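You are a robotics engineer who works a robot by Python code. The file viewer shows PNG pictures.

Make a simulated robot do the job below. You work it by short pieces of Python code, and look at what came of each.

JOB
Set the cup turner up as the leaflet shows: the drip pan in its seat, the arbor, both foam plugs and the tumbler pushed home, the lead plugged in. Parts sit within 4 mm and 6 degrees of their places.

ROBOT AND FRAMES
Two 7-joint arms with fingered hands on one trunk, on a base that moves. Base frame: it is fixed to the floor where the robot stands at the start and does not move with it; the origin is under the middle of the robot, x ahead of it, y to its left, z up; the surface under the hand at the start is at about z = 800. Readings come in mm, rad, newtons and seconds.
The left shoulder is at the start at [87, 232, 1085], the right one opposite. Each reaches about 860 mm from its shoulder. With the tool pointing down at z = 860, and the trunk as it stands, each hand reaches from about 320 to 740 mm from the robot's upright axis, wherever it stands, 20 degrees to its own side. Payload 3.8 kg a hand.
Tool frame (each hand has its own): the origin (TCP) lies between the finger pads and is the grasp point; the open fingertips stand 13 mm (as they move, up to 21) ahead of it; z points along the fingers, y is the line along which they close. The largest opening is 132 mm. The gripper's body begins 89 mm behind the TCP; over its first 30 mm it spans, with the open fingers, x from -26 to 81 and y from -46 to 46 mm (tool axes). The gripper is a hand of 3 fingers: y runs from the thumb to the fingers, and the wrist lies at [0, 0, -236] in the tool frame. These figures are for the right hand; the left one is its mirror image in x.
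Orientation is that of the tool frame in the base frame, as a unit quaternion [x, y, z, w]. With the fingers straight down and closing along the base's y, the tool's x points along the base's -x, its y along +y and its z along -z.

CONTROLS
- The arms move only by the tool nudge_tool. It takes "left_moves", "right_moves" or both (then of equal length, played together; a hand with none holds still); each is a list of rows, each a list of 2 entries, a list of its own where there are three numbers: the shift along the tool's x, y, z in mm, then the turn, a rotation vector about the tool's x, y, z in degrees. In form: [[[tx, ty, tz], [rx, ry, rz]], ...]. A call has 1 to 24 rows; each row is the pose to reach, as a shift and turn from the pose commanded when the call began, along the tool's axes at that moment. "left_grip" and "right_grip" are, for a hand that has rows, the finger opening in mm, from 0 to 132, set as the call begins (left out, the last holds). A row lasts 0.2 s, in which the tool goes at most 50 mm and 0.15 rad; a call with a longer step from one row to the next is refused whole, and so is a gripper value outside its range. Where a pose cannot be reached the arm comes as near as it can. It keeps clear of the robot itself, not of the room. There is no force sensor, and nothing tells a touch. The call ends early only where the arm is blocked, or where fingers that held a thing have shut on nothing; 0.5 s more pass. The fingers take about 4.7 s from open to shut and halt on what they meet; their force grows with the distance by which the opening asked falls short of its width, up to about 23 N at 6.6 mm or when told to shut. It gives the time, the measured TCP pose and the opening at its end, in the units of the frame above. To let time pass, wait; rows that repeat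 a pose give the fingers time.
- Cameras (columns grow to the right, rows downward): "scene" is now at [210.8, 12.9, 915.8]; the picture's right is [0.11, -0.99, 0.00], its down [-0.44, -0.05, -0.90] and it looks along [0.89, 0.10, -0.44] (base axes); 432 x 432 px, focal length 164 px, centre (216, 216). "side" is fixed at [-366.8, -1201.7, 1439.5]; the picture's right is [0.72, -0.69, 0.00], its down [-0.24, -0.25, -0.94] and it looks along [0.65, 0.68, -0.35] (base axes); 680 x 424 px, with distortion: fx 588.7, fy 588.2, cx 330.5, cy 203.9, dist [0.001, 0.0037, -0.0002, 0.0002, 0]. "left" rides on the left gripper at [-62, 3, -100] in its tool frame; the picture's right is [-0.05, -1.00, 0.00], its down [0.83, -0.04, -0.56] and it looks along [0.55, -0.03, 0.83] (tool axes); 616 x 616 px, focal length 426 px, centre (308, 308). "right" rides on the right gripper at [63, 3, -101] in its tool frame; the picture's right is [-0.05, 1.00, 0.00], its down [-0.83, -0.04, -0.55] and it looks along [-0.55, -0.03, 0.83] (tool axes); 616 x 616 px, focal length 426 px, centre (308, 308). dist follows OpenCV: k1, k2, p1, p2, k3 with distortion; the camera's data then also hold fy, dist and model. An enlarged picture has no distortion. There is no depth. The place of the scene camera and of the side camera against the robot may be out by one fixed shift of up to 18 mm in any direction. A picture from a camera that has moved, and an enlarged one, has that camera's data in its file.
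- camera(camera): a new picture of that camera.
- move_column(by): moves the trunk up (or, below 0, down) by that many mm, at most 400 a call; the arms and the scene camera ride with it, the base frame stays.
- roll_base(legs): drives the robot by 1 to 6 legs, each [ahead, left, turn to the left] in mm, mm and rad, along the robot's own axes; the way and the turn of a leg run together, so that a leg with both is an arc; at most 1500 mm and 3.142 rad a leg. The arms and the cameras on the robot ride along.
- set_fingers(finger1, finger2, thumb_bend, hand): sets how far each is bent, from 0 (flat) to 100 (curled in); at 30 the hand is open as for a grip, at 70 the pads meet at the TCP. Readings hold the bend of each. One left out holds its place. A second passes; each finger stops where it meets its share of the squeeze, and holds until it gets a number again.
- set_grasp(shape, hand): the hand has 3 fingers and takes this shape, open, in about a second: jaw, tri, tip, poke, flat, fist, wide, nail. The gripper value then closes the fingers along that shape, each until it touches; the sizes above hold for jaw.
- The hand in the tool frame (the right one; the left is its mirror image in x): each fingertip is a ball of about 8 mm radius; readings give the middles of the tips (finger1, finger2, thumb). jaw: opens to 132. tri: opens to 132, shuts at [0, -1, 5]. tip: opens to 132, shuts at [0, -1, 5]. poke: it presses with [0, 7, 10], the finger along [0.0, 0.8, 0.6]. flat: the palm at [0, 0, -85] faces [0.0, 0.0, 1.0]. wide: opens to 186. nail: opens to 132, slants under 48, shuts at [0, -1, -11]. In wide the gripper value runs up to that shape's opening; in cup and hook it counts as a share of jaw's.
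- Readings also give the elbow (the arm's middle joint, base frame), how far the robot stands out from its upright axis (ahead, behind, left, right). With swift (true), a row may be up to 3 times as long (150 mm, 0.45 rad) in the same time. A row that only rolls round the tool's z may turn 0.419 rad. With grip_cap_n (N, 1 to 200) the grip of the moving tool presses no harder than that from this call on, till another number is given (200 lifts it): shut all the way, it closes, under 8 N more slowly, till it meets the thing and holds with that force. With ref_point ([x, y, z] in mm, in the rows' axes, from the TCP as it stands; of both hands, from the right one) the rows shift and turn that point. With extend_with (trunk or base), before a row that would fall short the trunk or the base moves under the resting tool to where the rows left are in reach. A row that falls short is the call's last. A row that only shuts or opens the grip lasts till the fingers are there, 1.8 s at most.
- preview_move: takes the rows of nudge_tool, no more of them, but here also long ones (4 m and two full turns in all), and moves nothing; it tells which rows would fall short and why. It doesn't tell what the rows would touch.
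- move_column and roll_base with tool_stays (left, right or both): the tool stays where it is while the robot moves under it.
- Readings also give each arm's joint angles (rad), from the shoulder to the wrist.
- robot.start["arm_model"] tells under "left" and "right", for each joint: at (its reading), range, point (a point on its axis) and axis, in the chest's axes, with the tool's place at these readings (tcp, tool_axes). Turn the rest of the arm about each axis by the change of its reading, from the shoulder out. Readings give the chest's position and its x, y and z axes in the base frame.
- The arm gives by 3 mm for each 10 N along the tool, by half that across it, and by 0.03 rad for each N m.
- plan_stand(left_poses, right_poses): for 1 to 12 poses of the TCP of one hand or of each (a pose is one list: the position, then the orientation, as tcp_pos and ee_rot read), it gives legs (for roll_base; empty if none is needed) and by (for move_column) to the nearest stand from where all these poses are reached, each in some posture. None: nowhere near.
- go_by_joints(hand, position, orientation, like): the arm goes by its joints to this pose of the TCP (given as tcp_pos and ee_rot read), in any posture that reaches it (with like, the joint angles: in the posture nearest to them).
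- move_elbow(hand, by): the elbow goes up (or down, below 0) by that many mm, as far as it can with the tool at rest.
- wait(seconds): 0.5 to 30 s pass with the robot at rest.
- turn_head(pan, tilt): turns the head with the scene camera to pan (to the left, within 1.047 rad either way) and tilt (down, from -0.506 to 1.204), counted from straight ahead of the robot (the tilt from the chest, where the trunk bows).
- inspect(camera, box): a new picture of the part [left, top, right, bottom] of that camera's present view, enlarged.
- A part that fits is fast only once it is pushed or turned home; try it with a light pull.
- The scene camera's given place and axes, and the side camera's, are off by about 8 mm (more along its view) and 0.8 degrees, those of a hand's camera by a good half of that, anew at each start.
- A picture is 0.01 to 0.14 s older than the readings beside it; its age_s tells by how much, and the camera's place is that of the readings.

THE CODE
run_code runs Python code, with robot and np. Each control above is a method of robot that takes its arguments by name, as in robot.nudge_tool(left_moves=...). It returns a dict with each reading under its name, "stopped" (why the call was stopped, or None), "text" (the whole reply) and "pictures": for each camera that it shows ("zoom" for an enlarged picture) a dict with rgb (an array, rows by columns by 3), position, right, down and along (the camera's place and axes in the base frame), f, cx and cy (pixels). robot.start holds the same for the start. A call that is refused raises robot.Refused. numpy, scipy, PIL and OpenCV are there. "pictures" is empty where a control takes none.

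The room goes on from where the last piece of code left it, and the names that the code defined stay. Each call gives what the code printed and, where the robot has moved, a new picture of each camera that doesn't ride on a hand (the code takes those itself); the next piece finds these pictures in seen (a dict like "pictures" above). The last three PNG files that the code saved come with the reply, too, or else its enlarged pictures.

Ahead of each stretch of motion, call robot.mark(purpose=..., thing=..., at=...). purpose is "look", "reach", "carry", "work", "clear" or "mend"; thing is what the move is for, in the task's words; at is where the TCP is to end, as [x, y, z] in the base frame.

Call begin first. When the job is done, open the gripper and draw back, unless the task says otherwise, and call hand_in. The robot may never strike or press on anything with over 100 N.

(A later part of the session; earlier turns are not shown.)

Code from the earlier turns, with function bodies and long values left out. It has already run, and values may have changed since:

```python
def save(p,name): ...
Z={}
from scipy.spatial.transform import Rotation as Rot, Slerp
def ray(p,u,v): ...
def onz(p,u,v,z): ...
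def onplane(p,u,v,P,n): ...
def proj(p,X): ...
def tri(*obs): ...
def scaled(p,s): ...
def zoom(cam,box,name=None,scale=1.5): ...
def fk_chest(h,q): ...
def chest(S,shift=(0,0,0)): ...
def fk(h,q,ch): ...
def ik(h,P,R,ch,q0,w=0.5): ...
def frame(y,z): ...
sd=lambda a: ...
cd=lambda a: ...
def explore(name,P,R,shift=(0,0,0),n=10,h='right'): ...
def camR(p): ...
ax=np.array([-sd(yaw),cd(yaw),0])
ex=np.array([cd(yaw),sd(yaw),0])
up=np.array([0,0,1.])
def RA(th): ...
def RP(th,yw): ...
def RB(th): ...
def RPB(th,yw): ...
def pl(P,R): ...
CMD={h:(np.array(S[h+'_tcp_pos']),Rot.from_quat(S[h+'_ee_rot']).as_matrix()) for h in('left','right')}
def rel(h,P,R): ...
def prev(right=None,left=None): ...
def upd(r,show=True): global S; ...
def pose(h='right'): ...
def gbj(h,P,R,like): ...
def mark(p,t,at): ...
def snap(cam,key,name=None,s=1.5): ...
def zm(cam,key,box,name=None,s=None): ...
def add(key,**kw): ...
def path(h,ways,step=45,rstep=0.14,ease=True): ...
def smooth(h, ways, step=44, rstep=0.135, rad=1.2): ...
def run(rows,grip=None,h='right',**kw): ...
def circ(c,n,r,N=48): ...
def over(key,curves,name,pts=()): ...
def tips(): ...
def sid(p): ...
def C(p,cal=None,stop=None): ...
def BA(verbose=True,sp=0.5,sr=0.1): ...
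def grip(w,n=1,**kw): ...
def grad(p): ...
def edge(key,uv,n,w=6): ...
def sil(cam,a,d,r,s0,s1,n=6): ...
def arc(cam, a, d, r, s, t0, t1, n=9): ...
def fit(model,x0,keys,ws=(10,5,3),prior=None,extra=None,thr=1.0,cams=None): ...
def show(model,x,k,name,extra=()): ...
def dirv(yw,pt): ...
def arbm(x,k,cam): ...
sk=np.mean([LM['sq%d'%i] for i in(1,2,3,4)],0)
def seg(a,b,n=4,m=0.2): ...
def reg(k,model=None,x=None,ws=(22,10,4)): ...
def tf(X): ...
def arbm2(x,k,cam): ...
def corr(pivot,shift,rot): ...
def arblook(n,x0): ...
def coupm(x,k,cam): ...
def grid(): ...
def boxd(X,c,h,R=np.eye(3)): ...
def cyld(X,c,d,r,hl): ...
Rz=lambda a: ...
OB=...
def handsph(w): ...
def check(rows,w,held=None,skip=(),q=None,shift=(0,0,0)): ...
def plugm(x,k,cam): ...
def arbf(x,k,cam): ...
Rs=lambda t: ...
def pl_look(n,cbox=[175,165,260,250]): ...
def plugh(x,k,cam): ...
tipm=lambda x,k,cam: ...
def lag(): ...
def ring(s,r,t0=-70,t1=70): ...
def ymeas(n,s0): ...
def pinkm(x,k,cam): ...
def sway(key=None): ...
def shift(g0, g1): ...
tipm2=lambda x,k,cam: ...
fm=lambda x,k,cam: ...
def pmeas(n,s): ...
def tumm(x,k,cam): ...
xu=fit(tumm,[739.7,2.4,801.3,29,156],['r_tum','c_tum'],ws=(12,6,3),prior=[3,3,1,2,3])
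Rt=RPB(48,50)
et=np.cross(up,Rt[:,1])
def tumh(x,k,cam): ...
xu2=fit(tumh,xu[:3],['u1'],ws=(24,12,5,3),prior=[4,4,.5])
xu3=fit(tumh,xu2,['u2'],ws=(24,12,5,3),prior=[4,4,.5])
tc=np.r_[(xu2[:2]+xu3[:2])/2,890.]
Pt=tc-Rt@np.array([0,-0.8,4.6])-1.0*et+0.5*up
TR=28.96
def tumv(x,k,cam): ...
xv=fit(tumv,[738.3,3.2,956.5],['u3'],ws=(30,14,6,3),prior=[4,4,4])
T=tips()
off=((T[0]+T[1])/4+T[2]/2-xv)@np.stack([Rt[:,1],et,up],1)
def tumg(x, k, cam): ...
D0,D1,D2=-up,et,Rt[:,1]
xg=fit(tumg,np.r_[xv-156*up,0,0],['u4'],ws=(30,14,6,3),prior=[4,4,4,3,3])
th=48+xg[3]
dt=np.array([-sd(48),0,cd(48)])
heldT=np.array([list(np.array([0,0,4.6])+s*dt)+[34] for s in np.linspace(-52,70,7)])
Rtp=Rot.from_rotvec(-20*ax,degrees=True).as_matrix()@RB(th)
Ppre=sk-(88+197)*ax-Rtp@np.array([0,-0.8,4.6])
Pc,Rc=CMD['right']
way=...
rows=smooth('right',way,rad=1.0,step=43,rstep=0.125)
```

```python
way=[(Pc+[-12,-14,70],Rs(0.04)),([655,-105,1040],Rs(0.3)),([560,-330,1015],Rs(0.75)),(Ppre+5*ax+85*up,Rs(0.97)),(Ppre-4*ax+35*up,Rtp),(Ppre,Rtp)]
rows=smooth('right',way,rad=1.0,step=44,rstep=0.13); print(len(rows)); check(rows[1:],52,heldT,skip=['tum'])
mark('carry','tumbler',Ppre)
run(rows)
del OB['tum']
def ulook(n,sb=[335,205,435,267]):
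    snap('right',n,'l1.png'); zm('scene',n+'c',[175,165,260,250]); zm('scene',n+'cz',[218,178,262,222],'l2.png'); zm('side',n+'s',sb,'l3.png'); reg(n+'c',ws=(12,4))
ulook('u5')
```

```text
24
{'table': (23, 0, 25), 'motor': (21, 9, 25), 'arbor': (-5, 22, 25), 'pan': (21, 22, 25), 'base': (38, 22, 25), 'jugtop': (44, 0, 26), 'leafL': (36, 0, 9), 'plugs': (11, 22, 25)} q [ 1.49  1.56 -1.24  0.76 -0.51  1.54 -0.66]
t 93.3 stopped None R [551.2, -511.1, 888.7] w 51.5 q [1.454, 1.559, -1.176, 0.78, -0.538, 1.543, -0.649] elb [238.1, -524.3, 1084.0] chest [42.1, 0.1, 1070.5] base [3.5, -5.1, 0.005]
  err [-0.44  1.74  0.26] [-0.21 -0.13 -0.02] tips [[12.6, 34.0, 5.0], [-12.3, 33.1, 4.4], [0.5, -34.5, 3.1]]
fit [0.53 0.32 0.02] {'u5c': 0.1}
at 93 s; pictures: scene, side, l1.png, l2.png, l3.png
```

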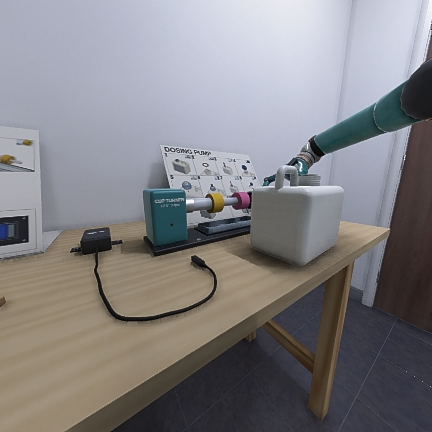

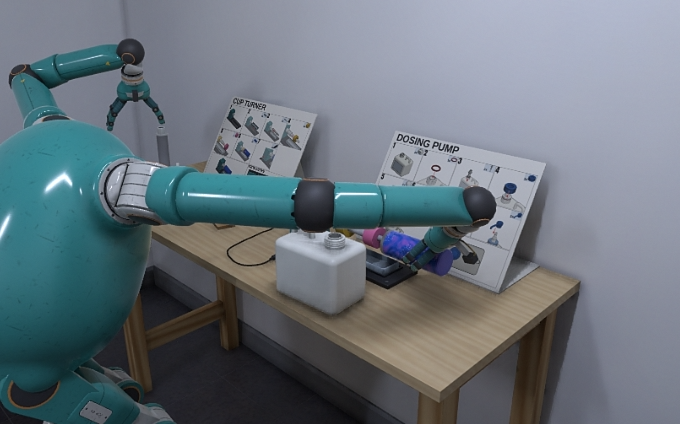

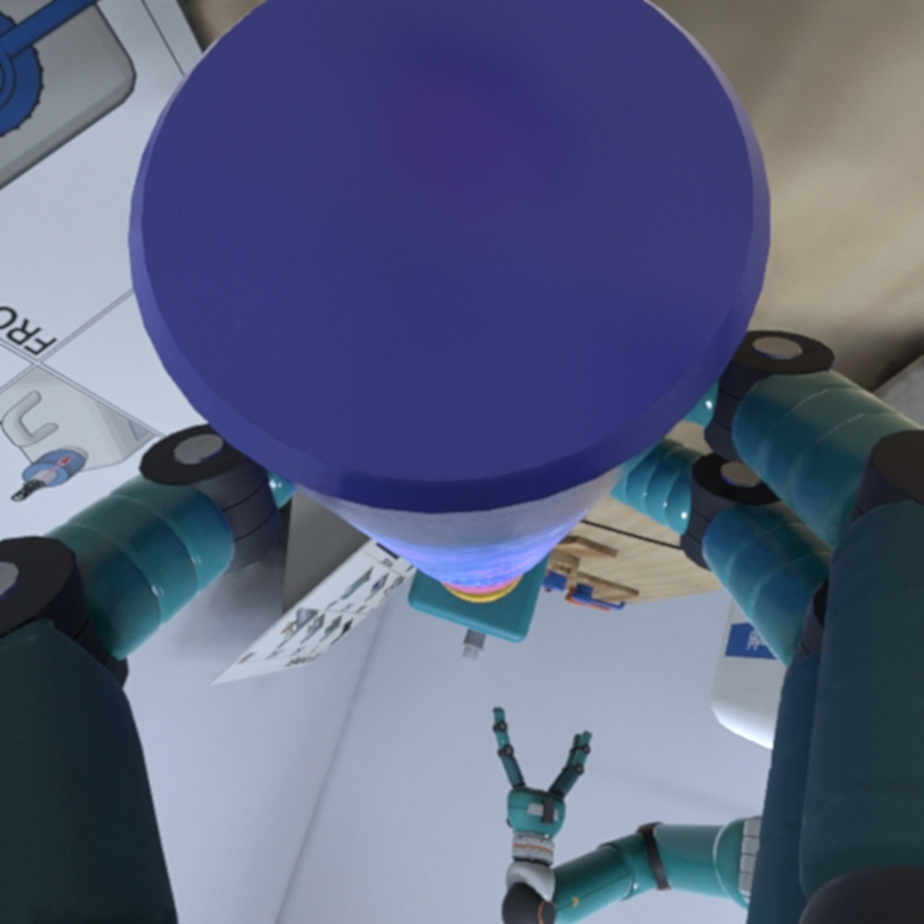

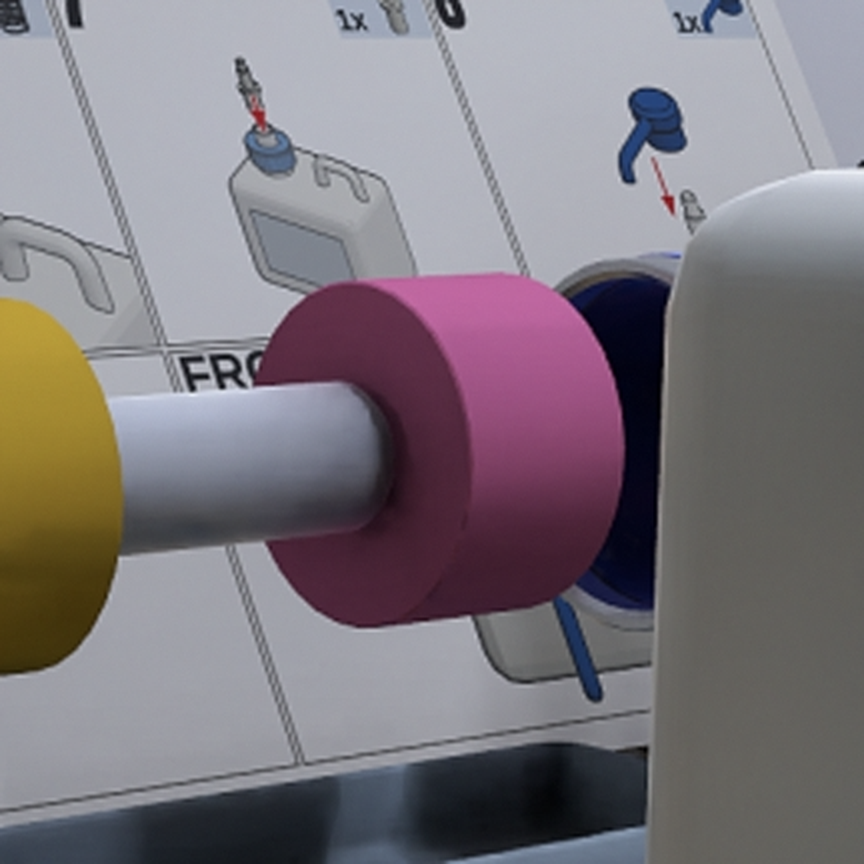

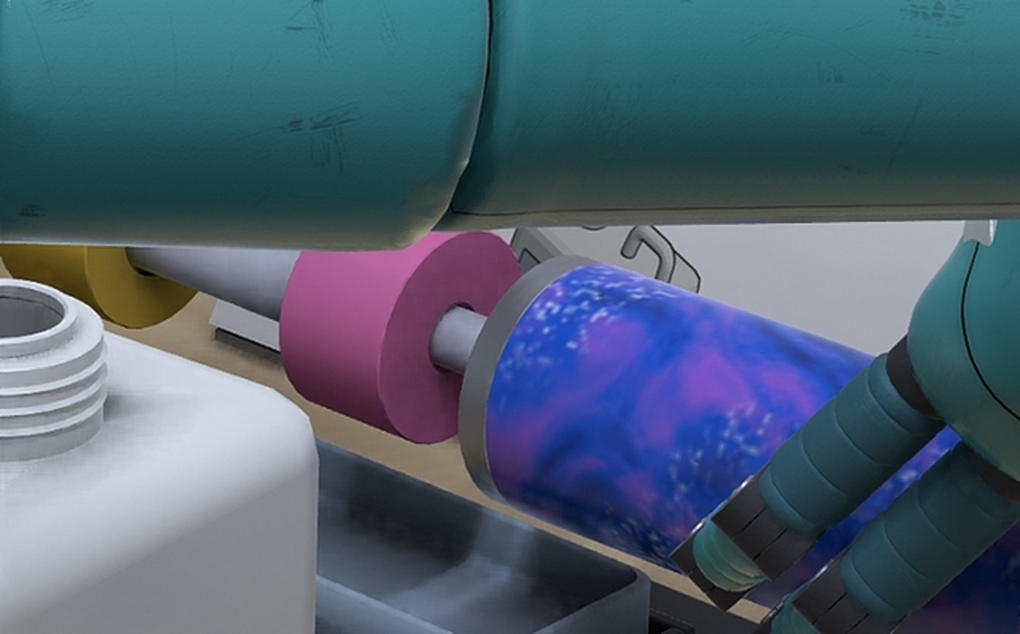

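```python
def plugsm(x,k,cam):
    cm=Z[k]['cam']; o=sk+0.2*ex
    if cm=='side': return arc(cam,o,ax,25.35,-140.2,-60,60,8)+arc(cam,o,ax,25.35,-169.9,-70,70,8)+sil(cam,o,ax,25.35,-167,-143,5)[SS:SS+1]
    if cm=='scene': return arc(cam,o,ax,25.35,-140.2,100,140,5)+arc(cam,o,ax,25.35,-140.2,-140,-100,5)+sil(cam,o,ax,25.35,-165,-144,5)+arc(cam,o,ax,25.35,-169.9,-60,60,8)
    return arc(cam,o,ax,25.35,-50.5,-35,35,11)
cam=C('u5s')['position']; SS=int(np.argmin([c[0][2] for c in sil(cam,sk,ax,25,0,1)]))
zm('right','u5z',[265,330,375,440])
reg('u5s',plugsm,0,ws=(10,4)); reg('u5cz',plugsm,0,ws=(10,4))
def tumf(x,k,cam):
    d=dirv(x[3],x[4]); m=np.array(x[:3]); c=m-156*d; cm=Z[k]['cam']
    if cm=='side': return sil(cam,m,d,TR,-60,-12,7)+arc(cam,m,d,TR,0,-75,75,11)
    if cm=='scene': return arc(cam,m,d,TR,0,95,125,6)+arc(cam,m,d,TR,0,-125,-95,6)
    return sil(cam,c,d,TR,40,110,7)+arc(cam,c,d,TR,2.3,55,125,8)+arc(cam,c,d,TR,2.3,-125,-55,8)
xh=fit(tumf,np.r_[sk-196*ax,1.55,0],['u5'],ws=(30,14,6,3),prior=[4,4,4,3,3]); print('hand',tf(xh[:3]),xh[3:])
xs=fit(tumf,xh,['u5s','u5cz'],ws=(14,6,3),prior=[4,4,4,.1,1]); print('ext',tf(xs[:3]),xs[3:])
show(tumf,xs,'u5s','l1.png',plugsm(0,'u5s',cam)); show(tumf,xs,'u5cz','l2.png',plugsm(0,'u5cz',C('u5cz')['position']))
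cam=C('u5z')['position']; over('u5z',plugsm(0,'u5z',cam)+arc(cam,sk,ax,25.35,-140.2,-40,40)+arc(cam,xh[:3],dirv(*xh[3:]),TR,0,-35,35),'l3.png')
```

```text
fit [ 0.68  0.19 -0.01] {'u5s': 0.16}
fit [-0.09  0.19  0.48] {'u5cz': 0.17}
fit [ 550.44 -423.25  883.81    1.22   -0.87] {'u5': 0.06}
hand [  -0.7  -198.48   -1.69] [ 1.22 -0.87]
fit [ 549.09 -423.07  884.85    1.2    -1.06] {'u5s': 0.06, 'u5cz': 0.41}
ext [  -2.04 -198.26   -0.65] [ 1.2  -1.06]
at 93 s; pictures: l1.png, l2.png, l3.png
```

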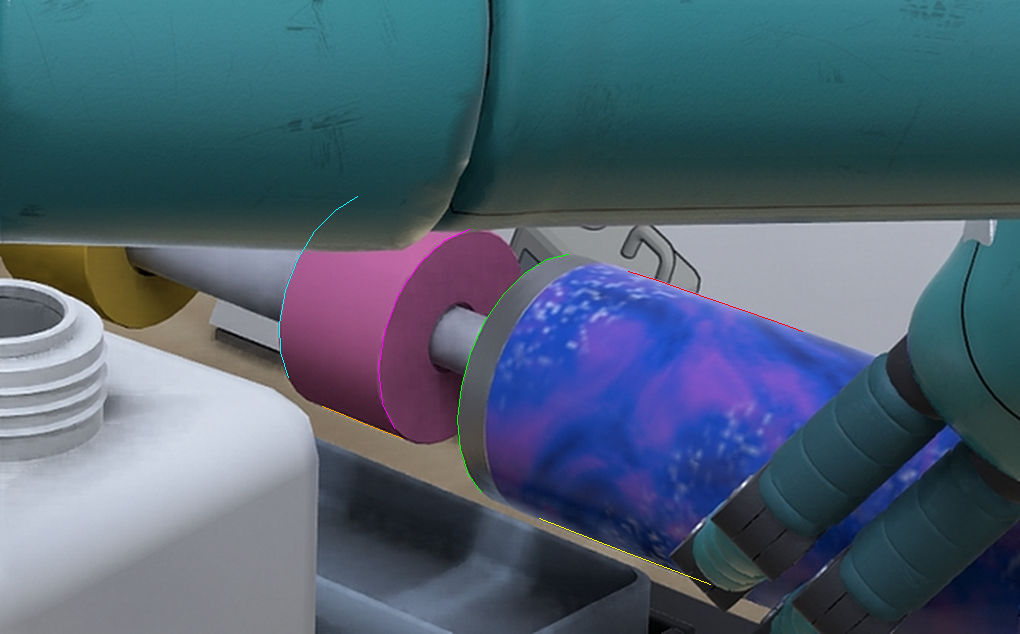

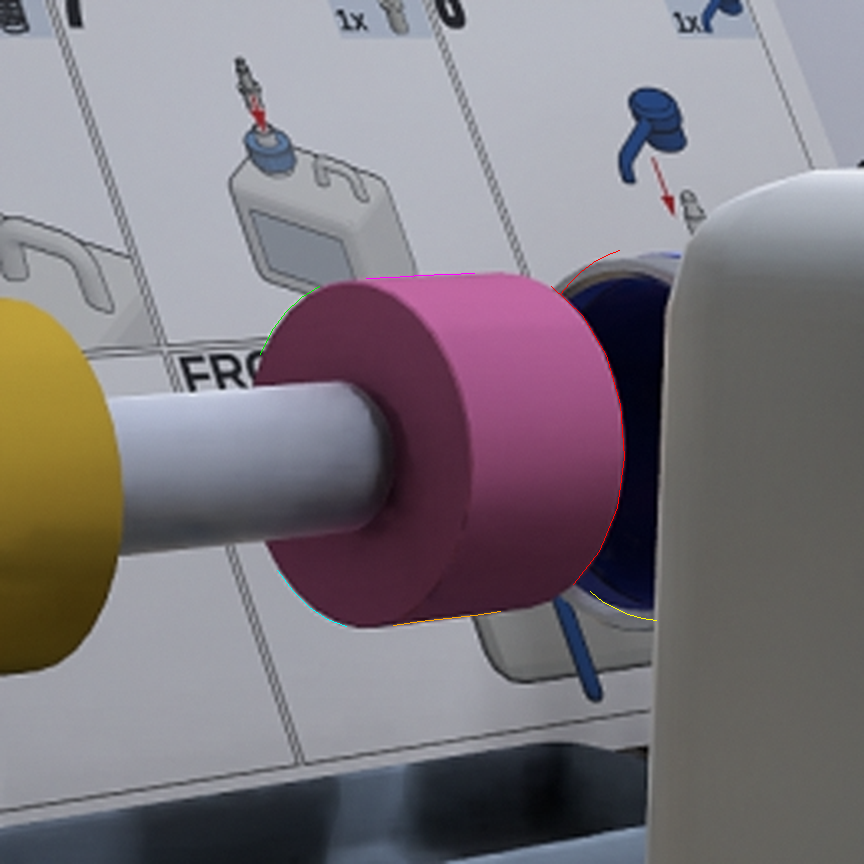

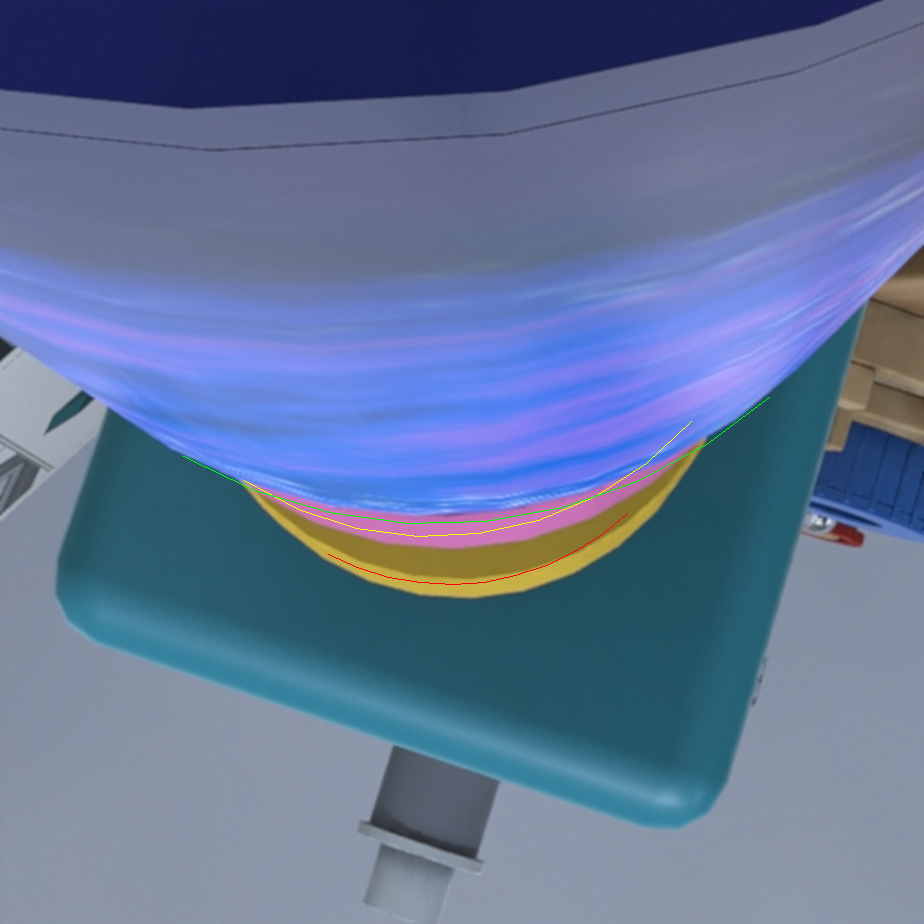

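```python
def plugsm(x,k,cam):
    cm=Z[k]['cam']; o=sk+0.2*ex
    if cm=='side': return arc(cam,o,ax,25.35,-140.2,-60,60,8)+sil(cam,o,ax,25.35,-160,-143,5)[SS:SS+1]
    if cm=='scene': return arc(cam,o,ax,25.35,-140.2,100,140,5)+arc(cam,o,ax,25.35,-140.2,-140,-100,5)+sil(cam,o,ax,25.35,-160,-144,5)
    return arc(cam,o,ax,25.35,-50.5,-45,45,13)
reg('u5z',plugsm,0,ws=(22,8,4))
xj=fit(tumf,np.r_[sk-196.7*ax+0.4*ex-2.2*up,1.2,-0.9],['u5','u5s','u5cz'],ws=(6,4,3),prior=[4,4,4,1,1]); o=tf(xj[:3]); print('joint',o,xj[3:])
assert abs(o[0]-0.4)<1.2 and abs(o[2]+2.2)<0.8
g=corr(xj[:3],[0.2-o[0],-175.5-o[1],-o[2]],[-xj[4],0,1.6-xj[3]])
run(smooth('right',[g],step=8,rad=0.6))
def umeas(n,s):
    ulook(n); zm('right',n+'z',[265,330,375,440]); reg(n+'z',plugsm,0,ws=(22,8,4))
    x=fit(tumf,np.r_[sk+s*ax,1.6,0],[n],ws=(30,14,6,3),prior=[4,4,4,3,3]); print('hand',tf(x[:3]),x[3:])
    x=fit(tumf,x,[n,n+'s',n+'cz'],ws=(8,4,3),prior=[4,4,4,1,1]); print('joint',tf(x[:3]),x[3:])
    cam=C(n+'z')['position']; over(n+'z',plugsm(0,n+'z',cam)+arc(cam,x[:3],dirv(*x[3:]),TR,0,-35,35),'l1.png'); show(tumf,x,n+'cz','l2.png'); show(tumf,x,n+'s','l3.png'); return x
xj=umeas('u6',-175.5)
```

```text
fit [-1.49 -0.77 -0.  ] {'u5z': 0.03}
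fit [ 552.04 -420.57  883.04    1.07   -0.96] {'u5': 0.19, 'u5s': 0.12, 'u5cz': 0.14}
joint [   0.97 -195.85   -2.45] [ 1.07 -0.96]
t 94.5 stopped None R [552.2, -491.9, 889.5] w 51.5 q [1.431, 1.588, -1.164, 0.888, -0.513, 1.485, -0.614] elb [228.0, -528.4, 1089.8] chest [42.1, 0.1, 1070.5] base [3.5, -5.1, 0.005]
  err [1.03 0.7  0.14] [-0.09 -0.15 -0.11] tips [[12.6, 34.0, 5.0], [-12.3, 33.1, 4.4], [0.5, -34.5, 3.1]]
fit [0.54 0.41 0.01] {'u6c': 0.11}
fit [-0.87 -0.71 -0.  ] {'u6z': 0.06}
fit [ 551.35 -402.82  885.84    1.7     0.12] {'u6': 0.06}
hand [   0.77 -178.08    0.35] [1.7  0.12]
fit [ 550.12 -401.31  886.14    2.45    0.31] {'u6': 0.22, 'u6s': 0.14, 'u6cz': 0.28}
joint [  -0.42 -176.54    0.65] [2.45 0.31]
at 95 s; pictures: scene, side, l1.png, l2.png, l3.png
```

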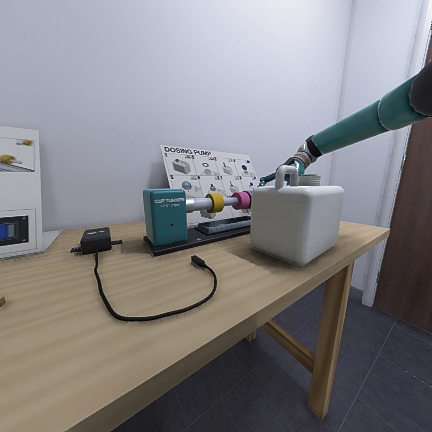

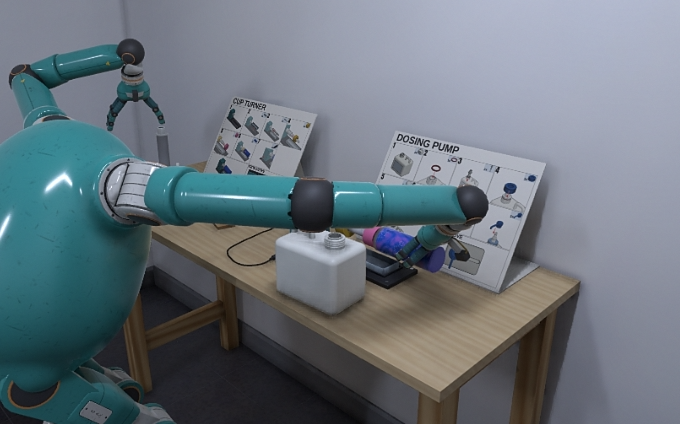

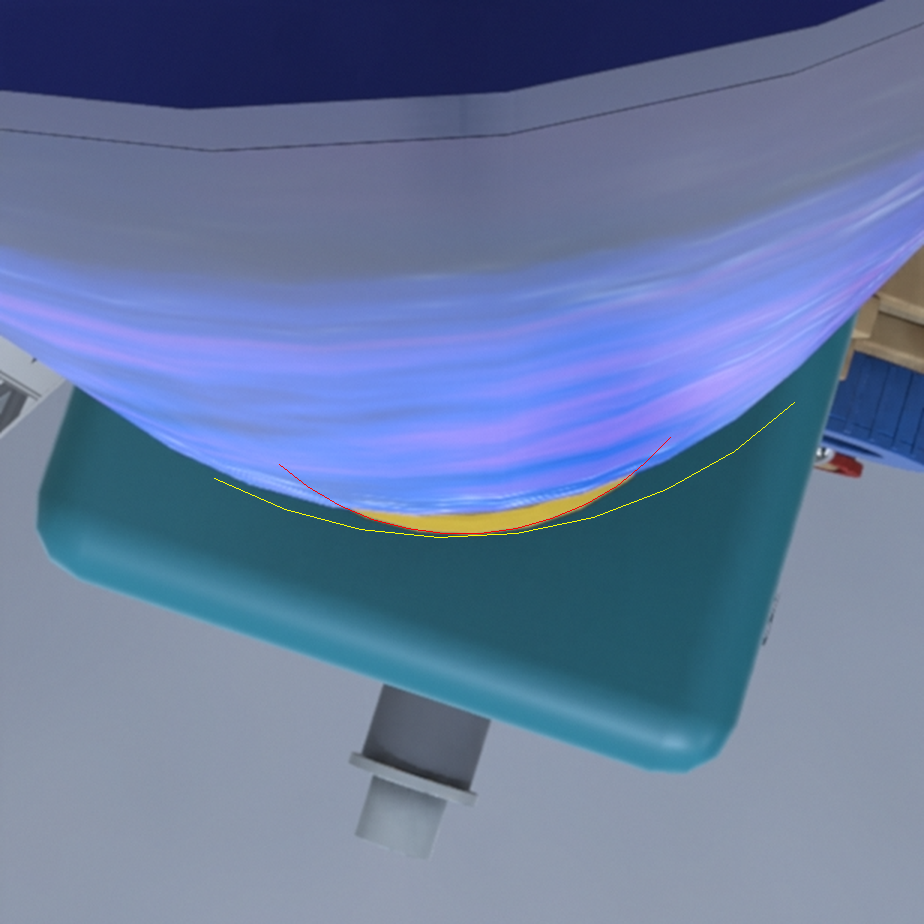

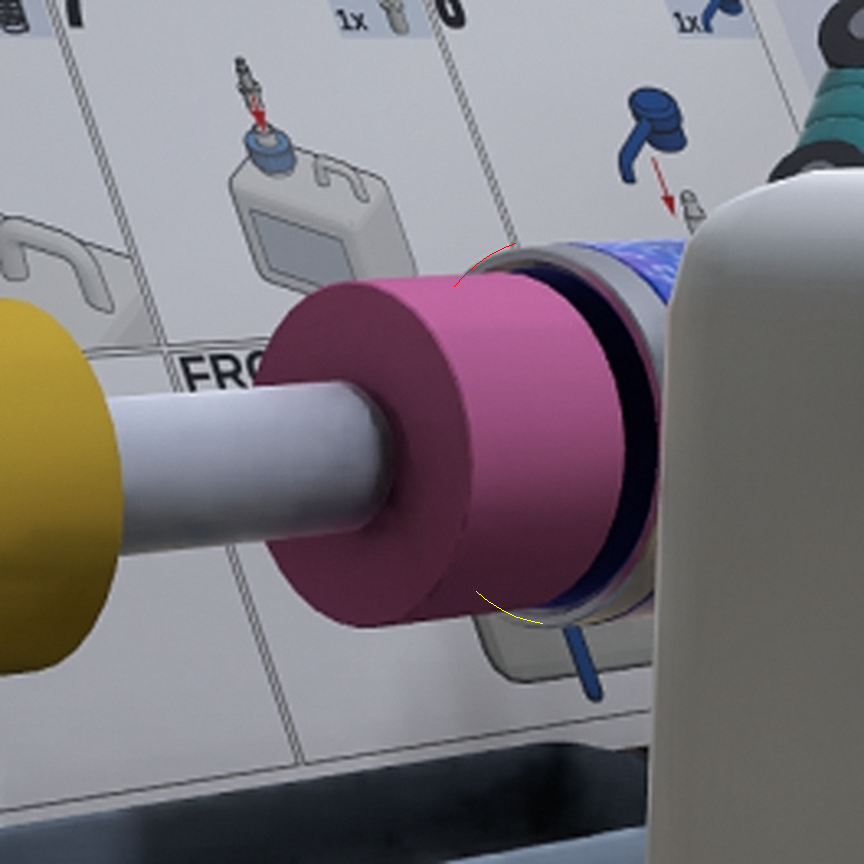

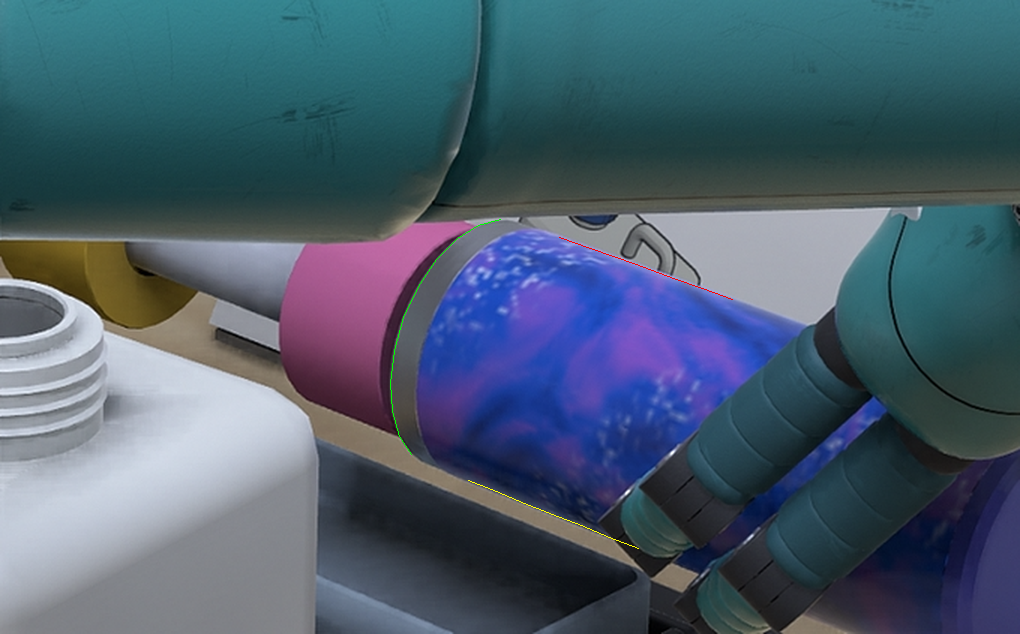

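```python
mark('work','tumbler',CMD['right'][0]+141*ax)
run([corr(sk,[0,s,-0.4],[0,0,0]) for s in(3,6,9,12)]); print(lag())
if lag()[1]>-2.0:
    snap('right','u7')
    x=fit(tumf,np.r_[sk-165*ax,1.6,0],['u7'],ws=(30,14,6,3),prior=[4,4,4,3,3]); print(tf(x[:3]))
    if tf(x[:3])[1]>-168.5:
        run([corr(sk,[0,s,0],[0,0,0]) for s in(6,15,27,40,53,65,73,77)]); print(lag())
ulook('u8',[310,200,430,275]); save(Z['u8c'],'l2.png')
x=fit(tumf,np.r_[pose()[0]+90*ax-3*up,1.6,0],['u8'],ws=(30,14,6,3),prior=[4,4,4,3,3]); print(tf(x[:3]),tf(pose()[0]))
```

```text
t 95.6 stopped None R [551.5, -482.1, 889.2] w 51.5 q [1.424, 1.606, -1.159, 0.951, -0.51, 1.445, -0.592] elb [221.2, -531.2, 1092.5] chest [42.0, 0.1, 1070.5] base [3.5, -5.1, 0.005]
  err [ 0.66 -1.49  0.24] [-0.12 -0.21  0.04] tips [[12.6, 34.0, 5.0], [-12.3, 33.1, 4.4], [0.5, -34.5, 3.1]]
[ 0.62 -1.51  0.24]
fit [ 550.15 -393.05  886.55    2.15    0.82] {'u7': 0.09}
[  -0.17 -168.28    1.06]
t 97.5 stopped None R [548.4, -404.3, 889.0] w 51.5 q [1.457, 1.703, -1.208, 1.337, -0.501, 1.183, -0.442] elb [203.5, -537.7, 1113.4] chest [41.6, -0.2, 1069.0] base [3.5, -5.1, 0.005]
  err [-0.36 -0.67  0.04] [-0.09 -0.15 -0.11] tips [[12.6, 34.0, 5.0], [-12.3, 33.1, 4.4], [0.5, -34.5, 3.1]]
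[-0.38 -0.66  0.04]
fit [0.48 0.39 0.03] {'u8c': 0.09}
fit [ 547.48 -315.71  887.61    1.89    1.34] {'u8': 0.07}
[ -0.74 -90.89   2.11] [  -2.22 -179.48    3.5 ]
at 98 s; pictures: scene, side, l1.png, l3.png, l2.png
```

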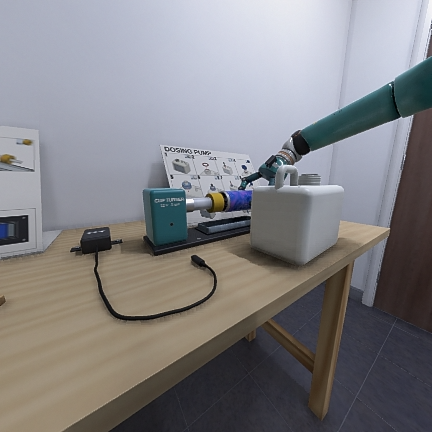

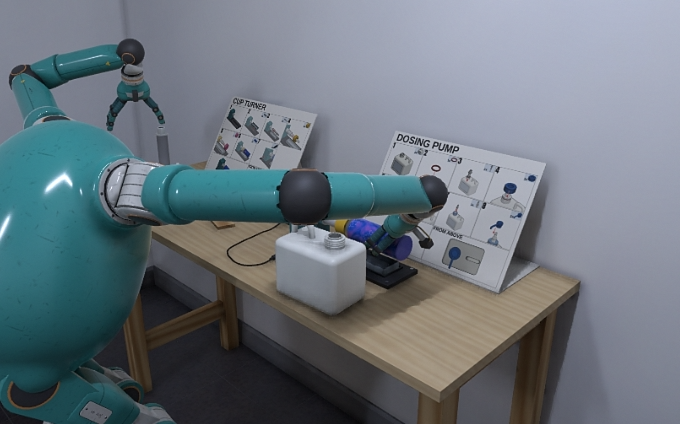

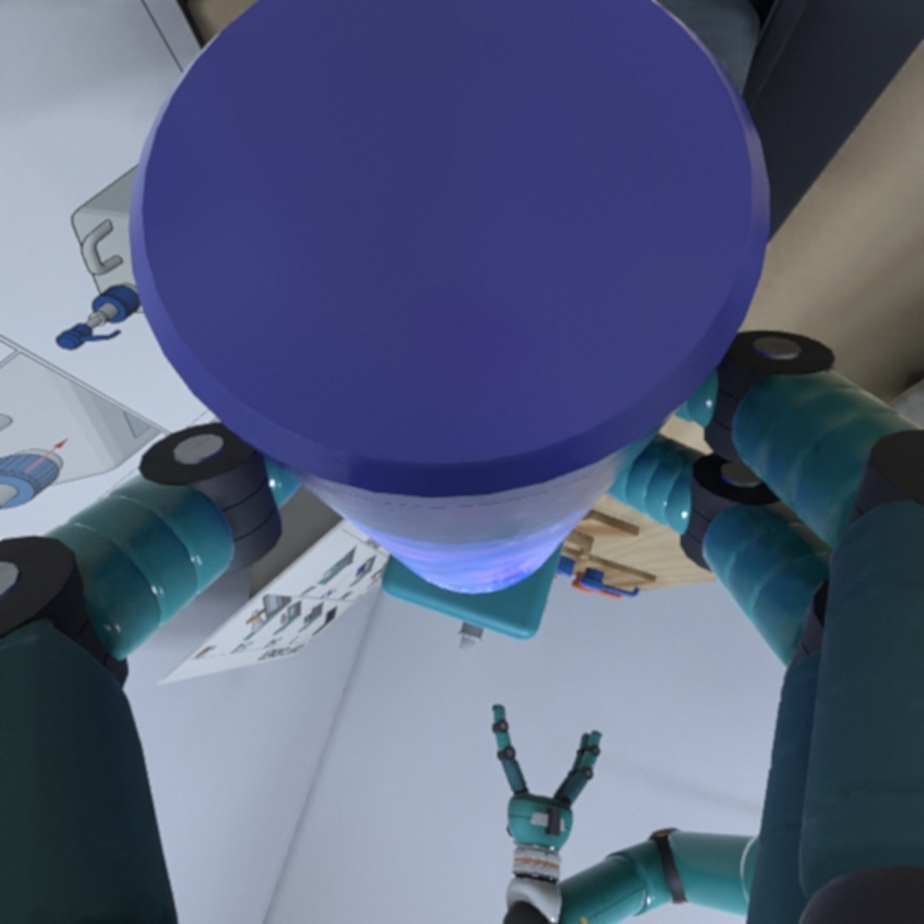

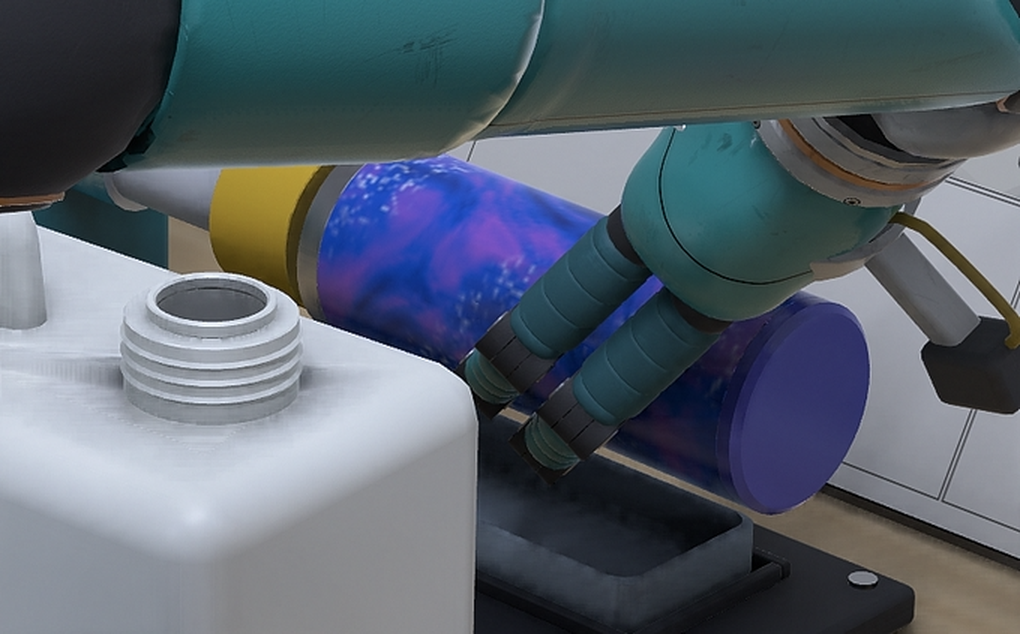

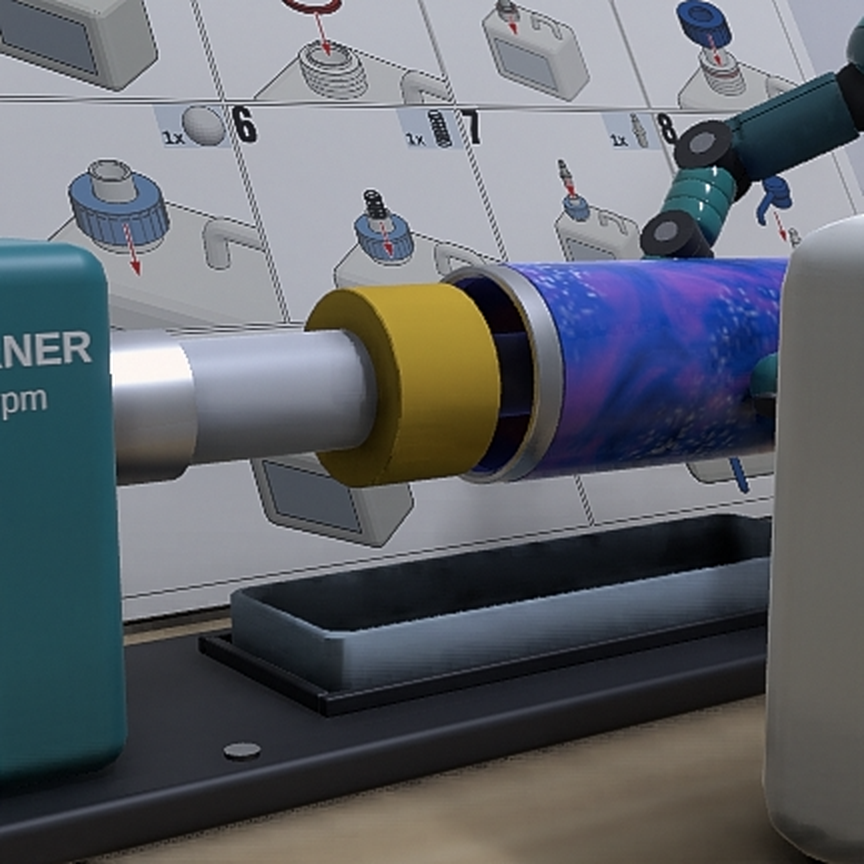

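```python
def mouth(n,s):
    m=lambda x,k,cam: arc(cam,sk+x[1]*up,ax,28.5,x[0],95,130,6)+arc(cam,sk+x[1]*up,ax,28.5,x[0],-130,-95,6)+arc(cam,sk+x[1]*up,ax,TR,x[0]-x[2],-70,70,11)
    x=fit(m,[s,0,8],[n+'c'],ws=(10,5,3),prior=[5,2,.5]); show(m,x,n+'c','l2.png'); return x
mouth('u8',-88.5)
pv=sk-155*ax
run([corr(pv,[0.2,s,0.3],[-0.9*f,0,-0.2*f]) for s,f in((2,.7),(5,1),(8,1),(11,1),(15,1))]); print(lag())
if lag()[1]>-2.2:
    run([corr(sk,[0,s,0],[0,0,0]) for s in(5,12,20,27,32)]); print(lag())
ulook('u9',[310,200,430,275]); mouth('u9',tf(pose()[0])[1]+91)
```

```text
fit [-88.58   0.29   8.34] {'u8c': 0.2}
t 98.8 stopped None R [548.7, -389.7, 889.9] w 51.5 q [1.468, 1.709, -1.204, 1.398, -0.534, 1.141, -0.394] elb [200.7, -537.3, 1113.0] chest [41.5, -0.2, 1069.0] base [3.5, -5.1, 0.005]
  err [ 0.23 -1.13  0.27] [-0.04 -0.18  0.28] tips [[12.6, 34.0, 5.0], [-12.3, 33.1, 4.4], [0.5, -34.5, 3.1]]
[ 0.2  -1.13  0.27]
t 100.3 stopped None R [547.3, -356.2, 889.2] w 51.5 q [1.478, 1.714, -1.192, 1.508, -0.571, 1.061, -0.311] elb [198.8, -534.2, 1117.2] chest [41.7, -0.2, 1069.0] base [3.5, -5.1, 0.005]
  err [-0.3   0.38 -0.43] [ 0.01 -0.16  0.22] tips [[12.6, 34.0, 5.0], [-12.3, 33.1, 4.4], [0.5, -34.5, 3.1]]
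[-0.29  0.39 -0.43]
fit [-0.02 -0.14  0.03] {'u9c': 0.11}
fit [-43.6    0.7    4.75] {'u9c': 0.45}
at 100 s; pictures: scene, side, l1.png, l3.png, l2.png
```

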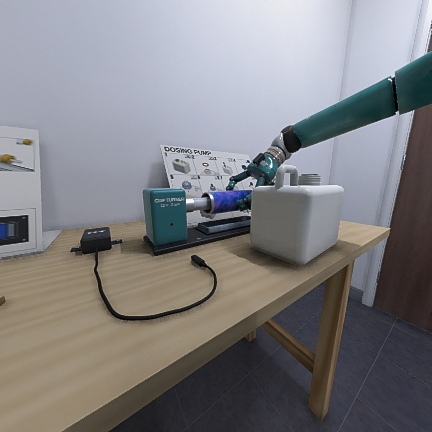

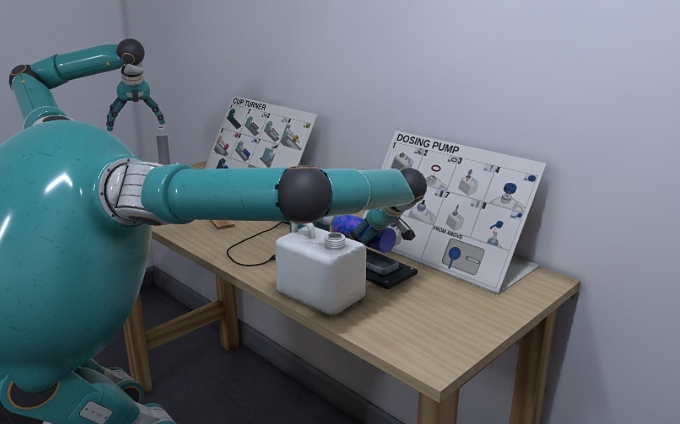

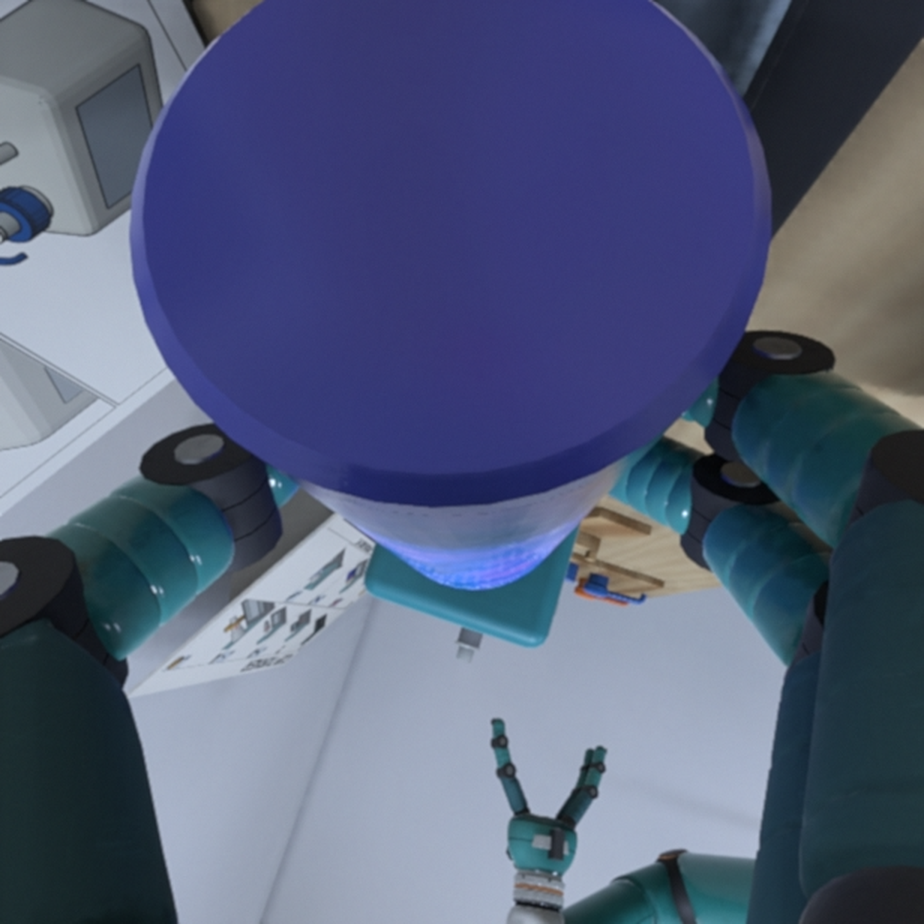

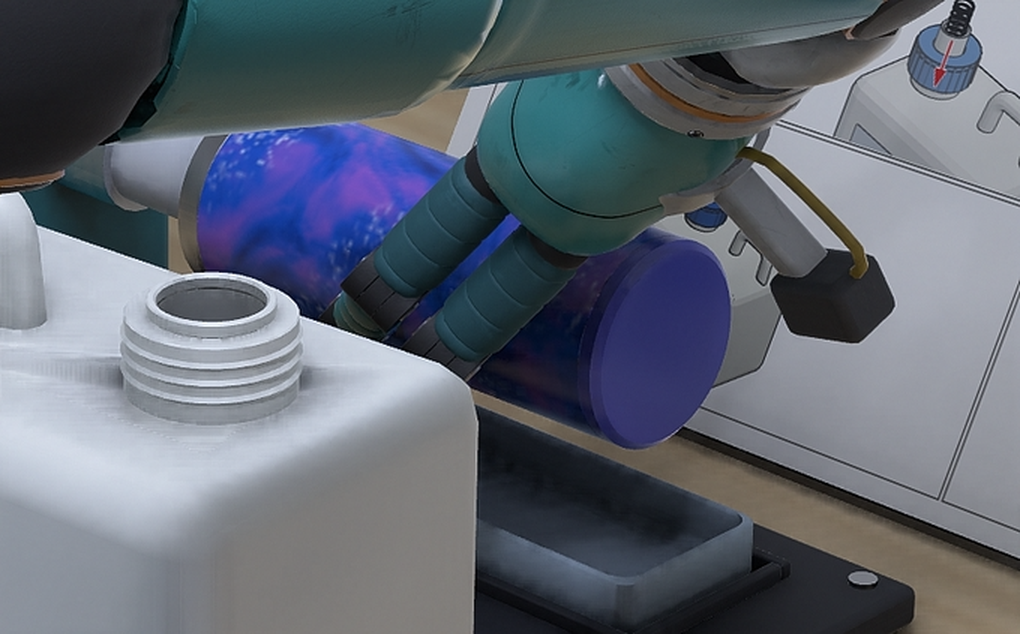

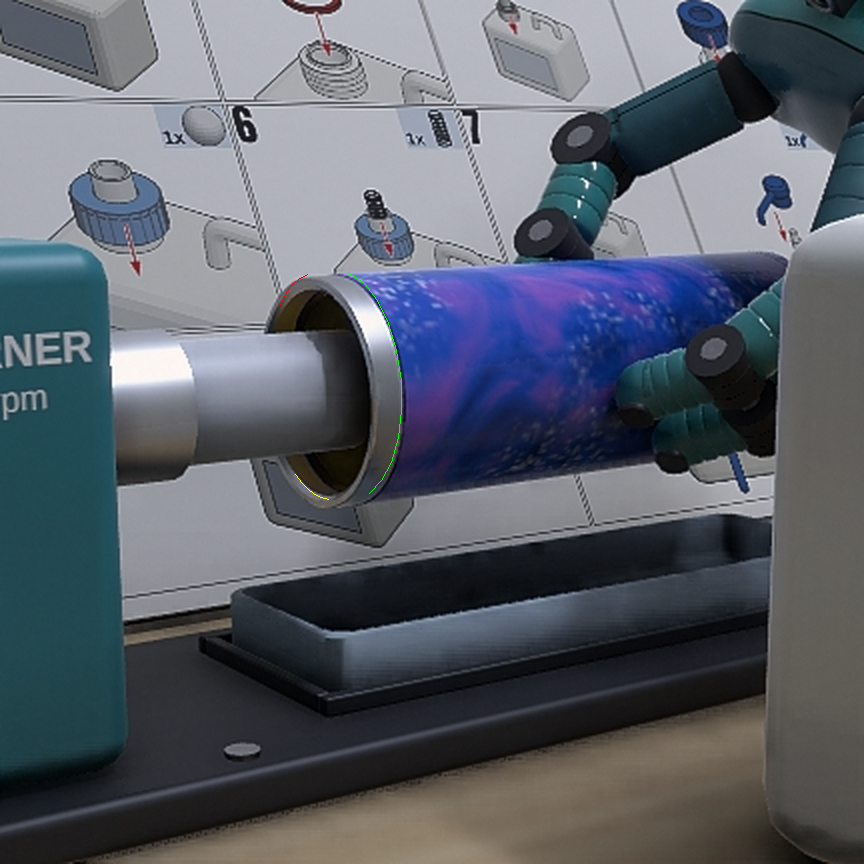

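```python
def mouth(n,s):
    m=lambda x,k,cam: arc(cam,sk,ax,28.7,x[0],95,130,6)+arc(cam,sk,ax,28.7,x[0],-130,-95,6)+arc(cam,sk,ax,TR,x[0]-8.2,-70,70,15)
    x=fit(m,[s],[n+'c'],ws=(8,4,3)); show(m,x,n+'c','l2.png'); return x
mouth('u9',-40.5)
run([corr(sk,[0,s,0],[0,0,0]) for s in(3,6,8.5,10.3)]); print(lag())
ulook('u10',[310,200,430,275]); mouth('u10',tf(pose()[0])[1]+91)
```

```text
fit [-40.55] {'u9c': 0.44}
t 101.3 stopped None R [547.4, -350.9, 889.6] w 51.6 q [1.48, 1.714, -1.19, 1.531, -0.585, 1.042, -0.286] elb [198.8, -534.2, 1117.2] chest [42.9, -0.9, 1069.3] base [3.5, -5.2, 0.005]
  err [ 0.08 -4.61 -0.03] [-0.05 -0.14 -0.06] tips [[12.6, 34.0, 5.0], [-12.3, 33.1, 4.4], [0.5, -34.5, 3.1]]
[-0.05 -4.61 -0.03]
fit [0.64 0.44 0.03] {'u10c': 0.09}
fit [-35.02] {'u10c': 0.19}
at 101 s; pictures: scene, side, l1.png, l3.png, l2.png
```

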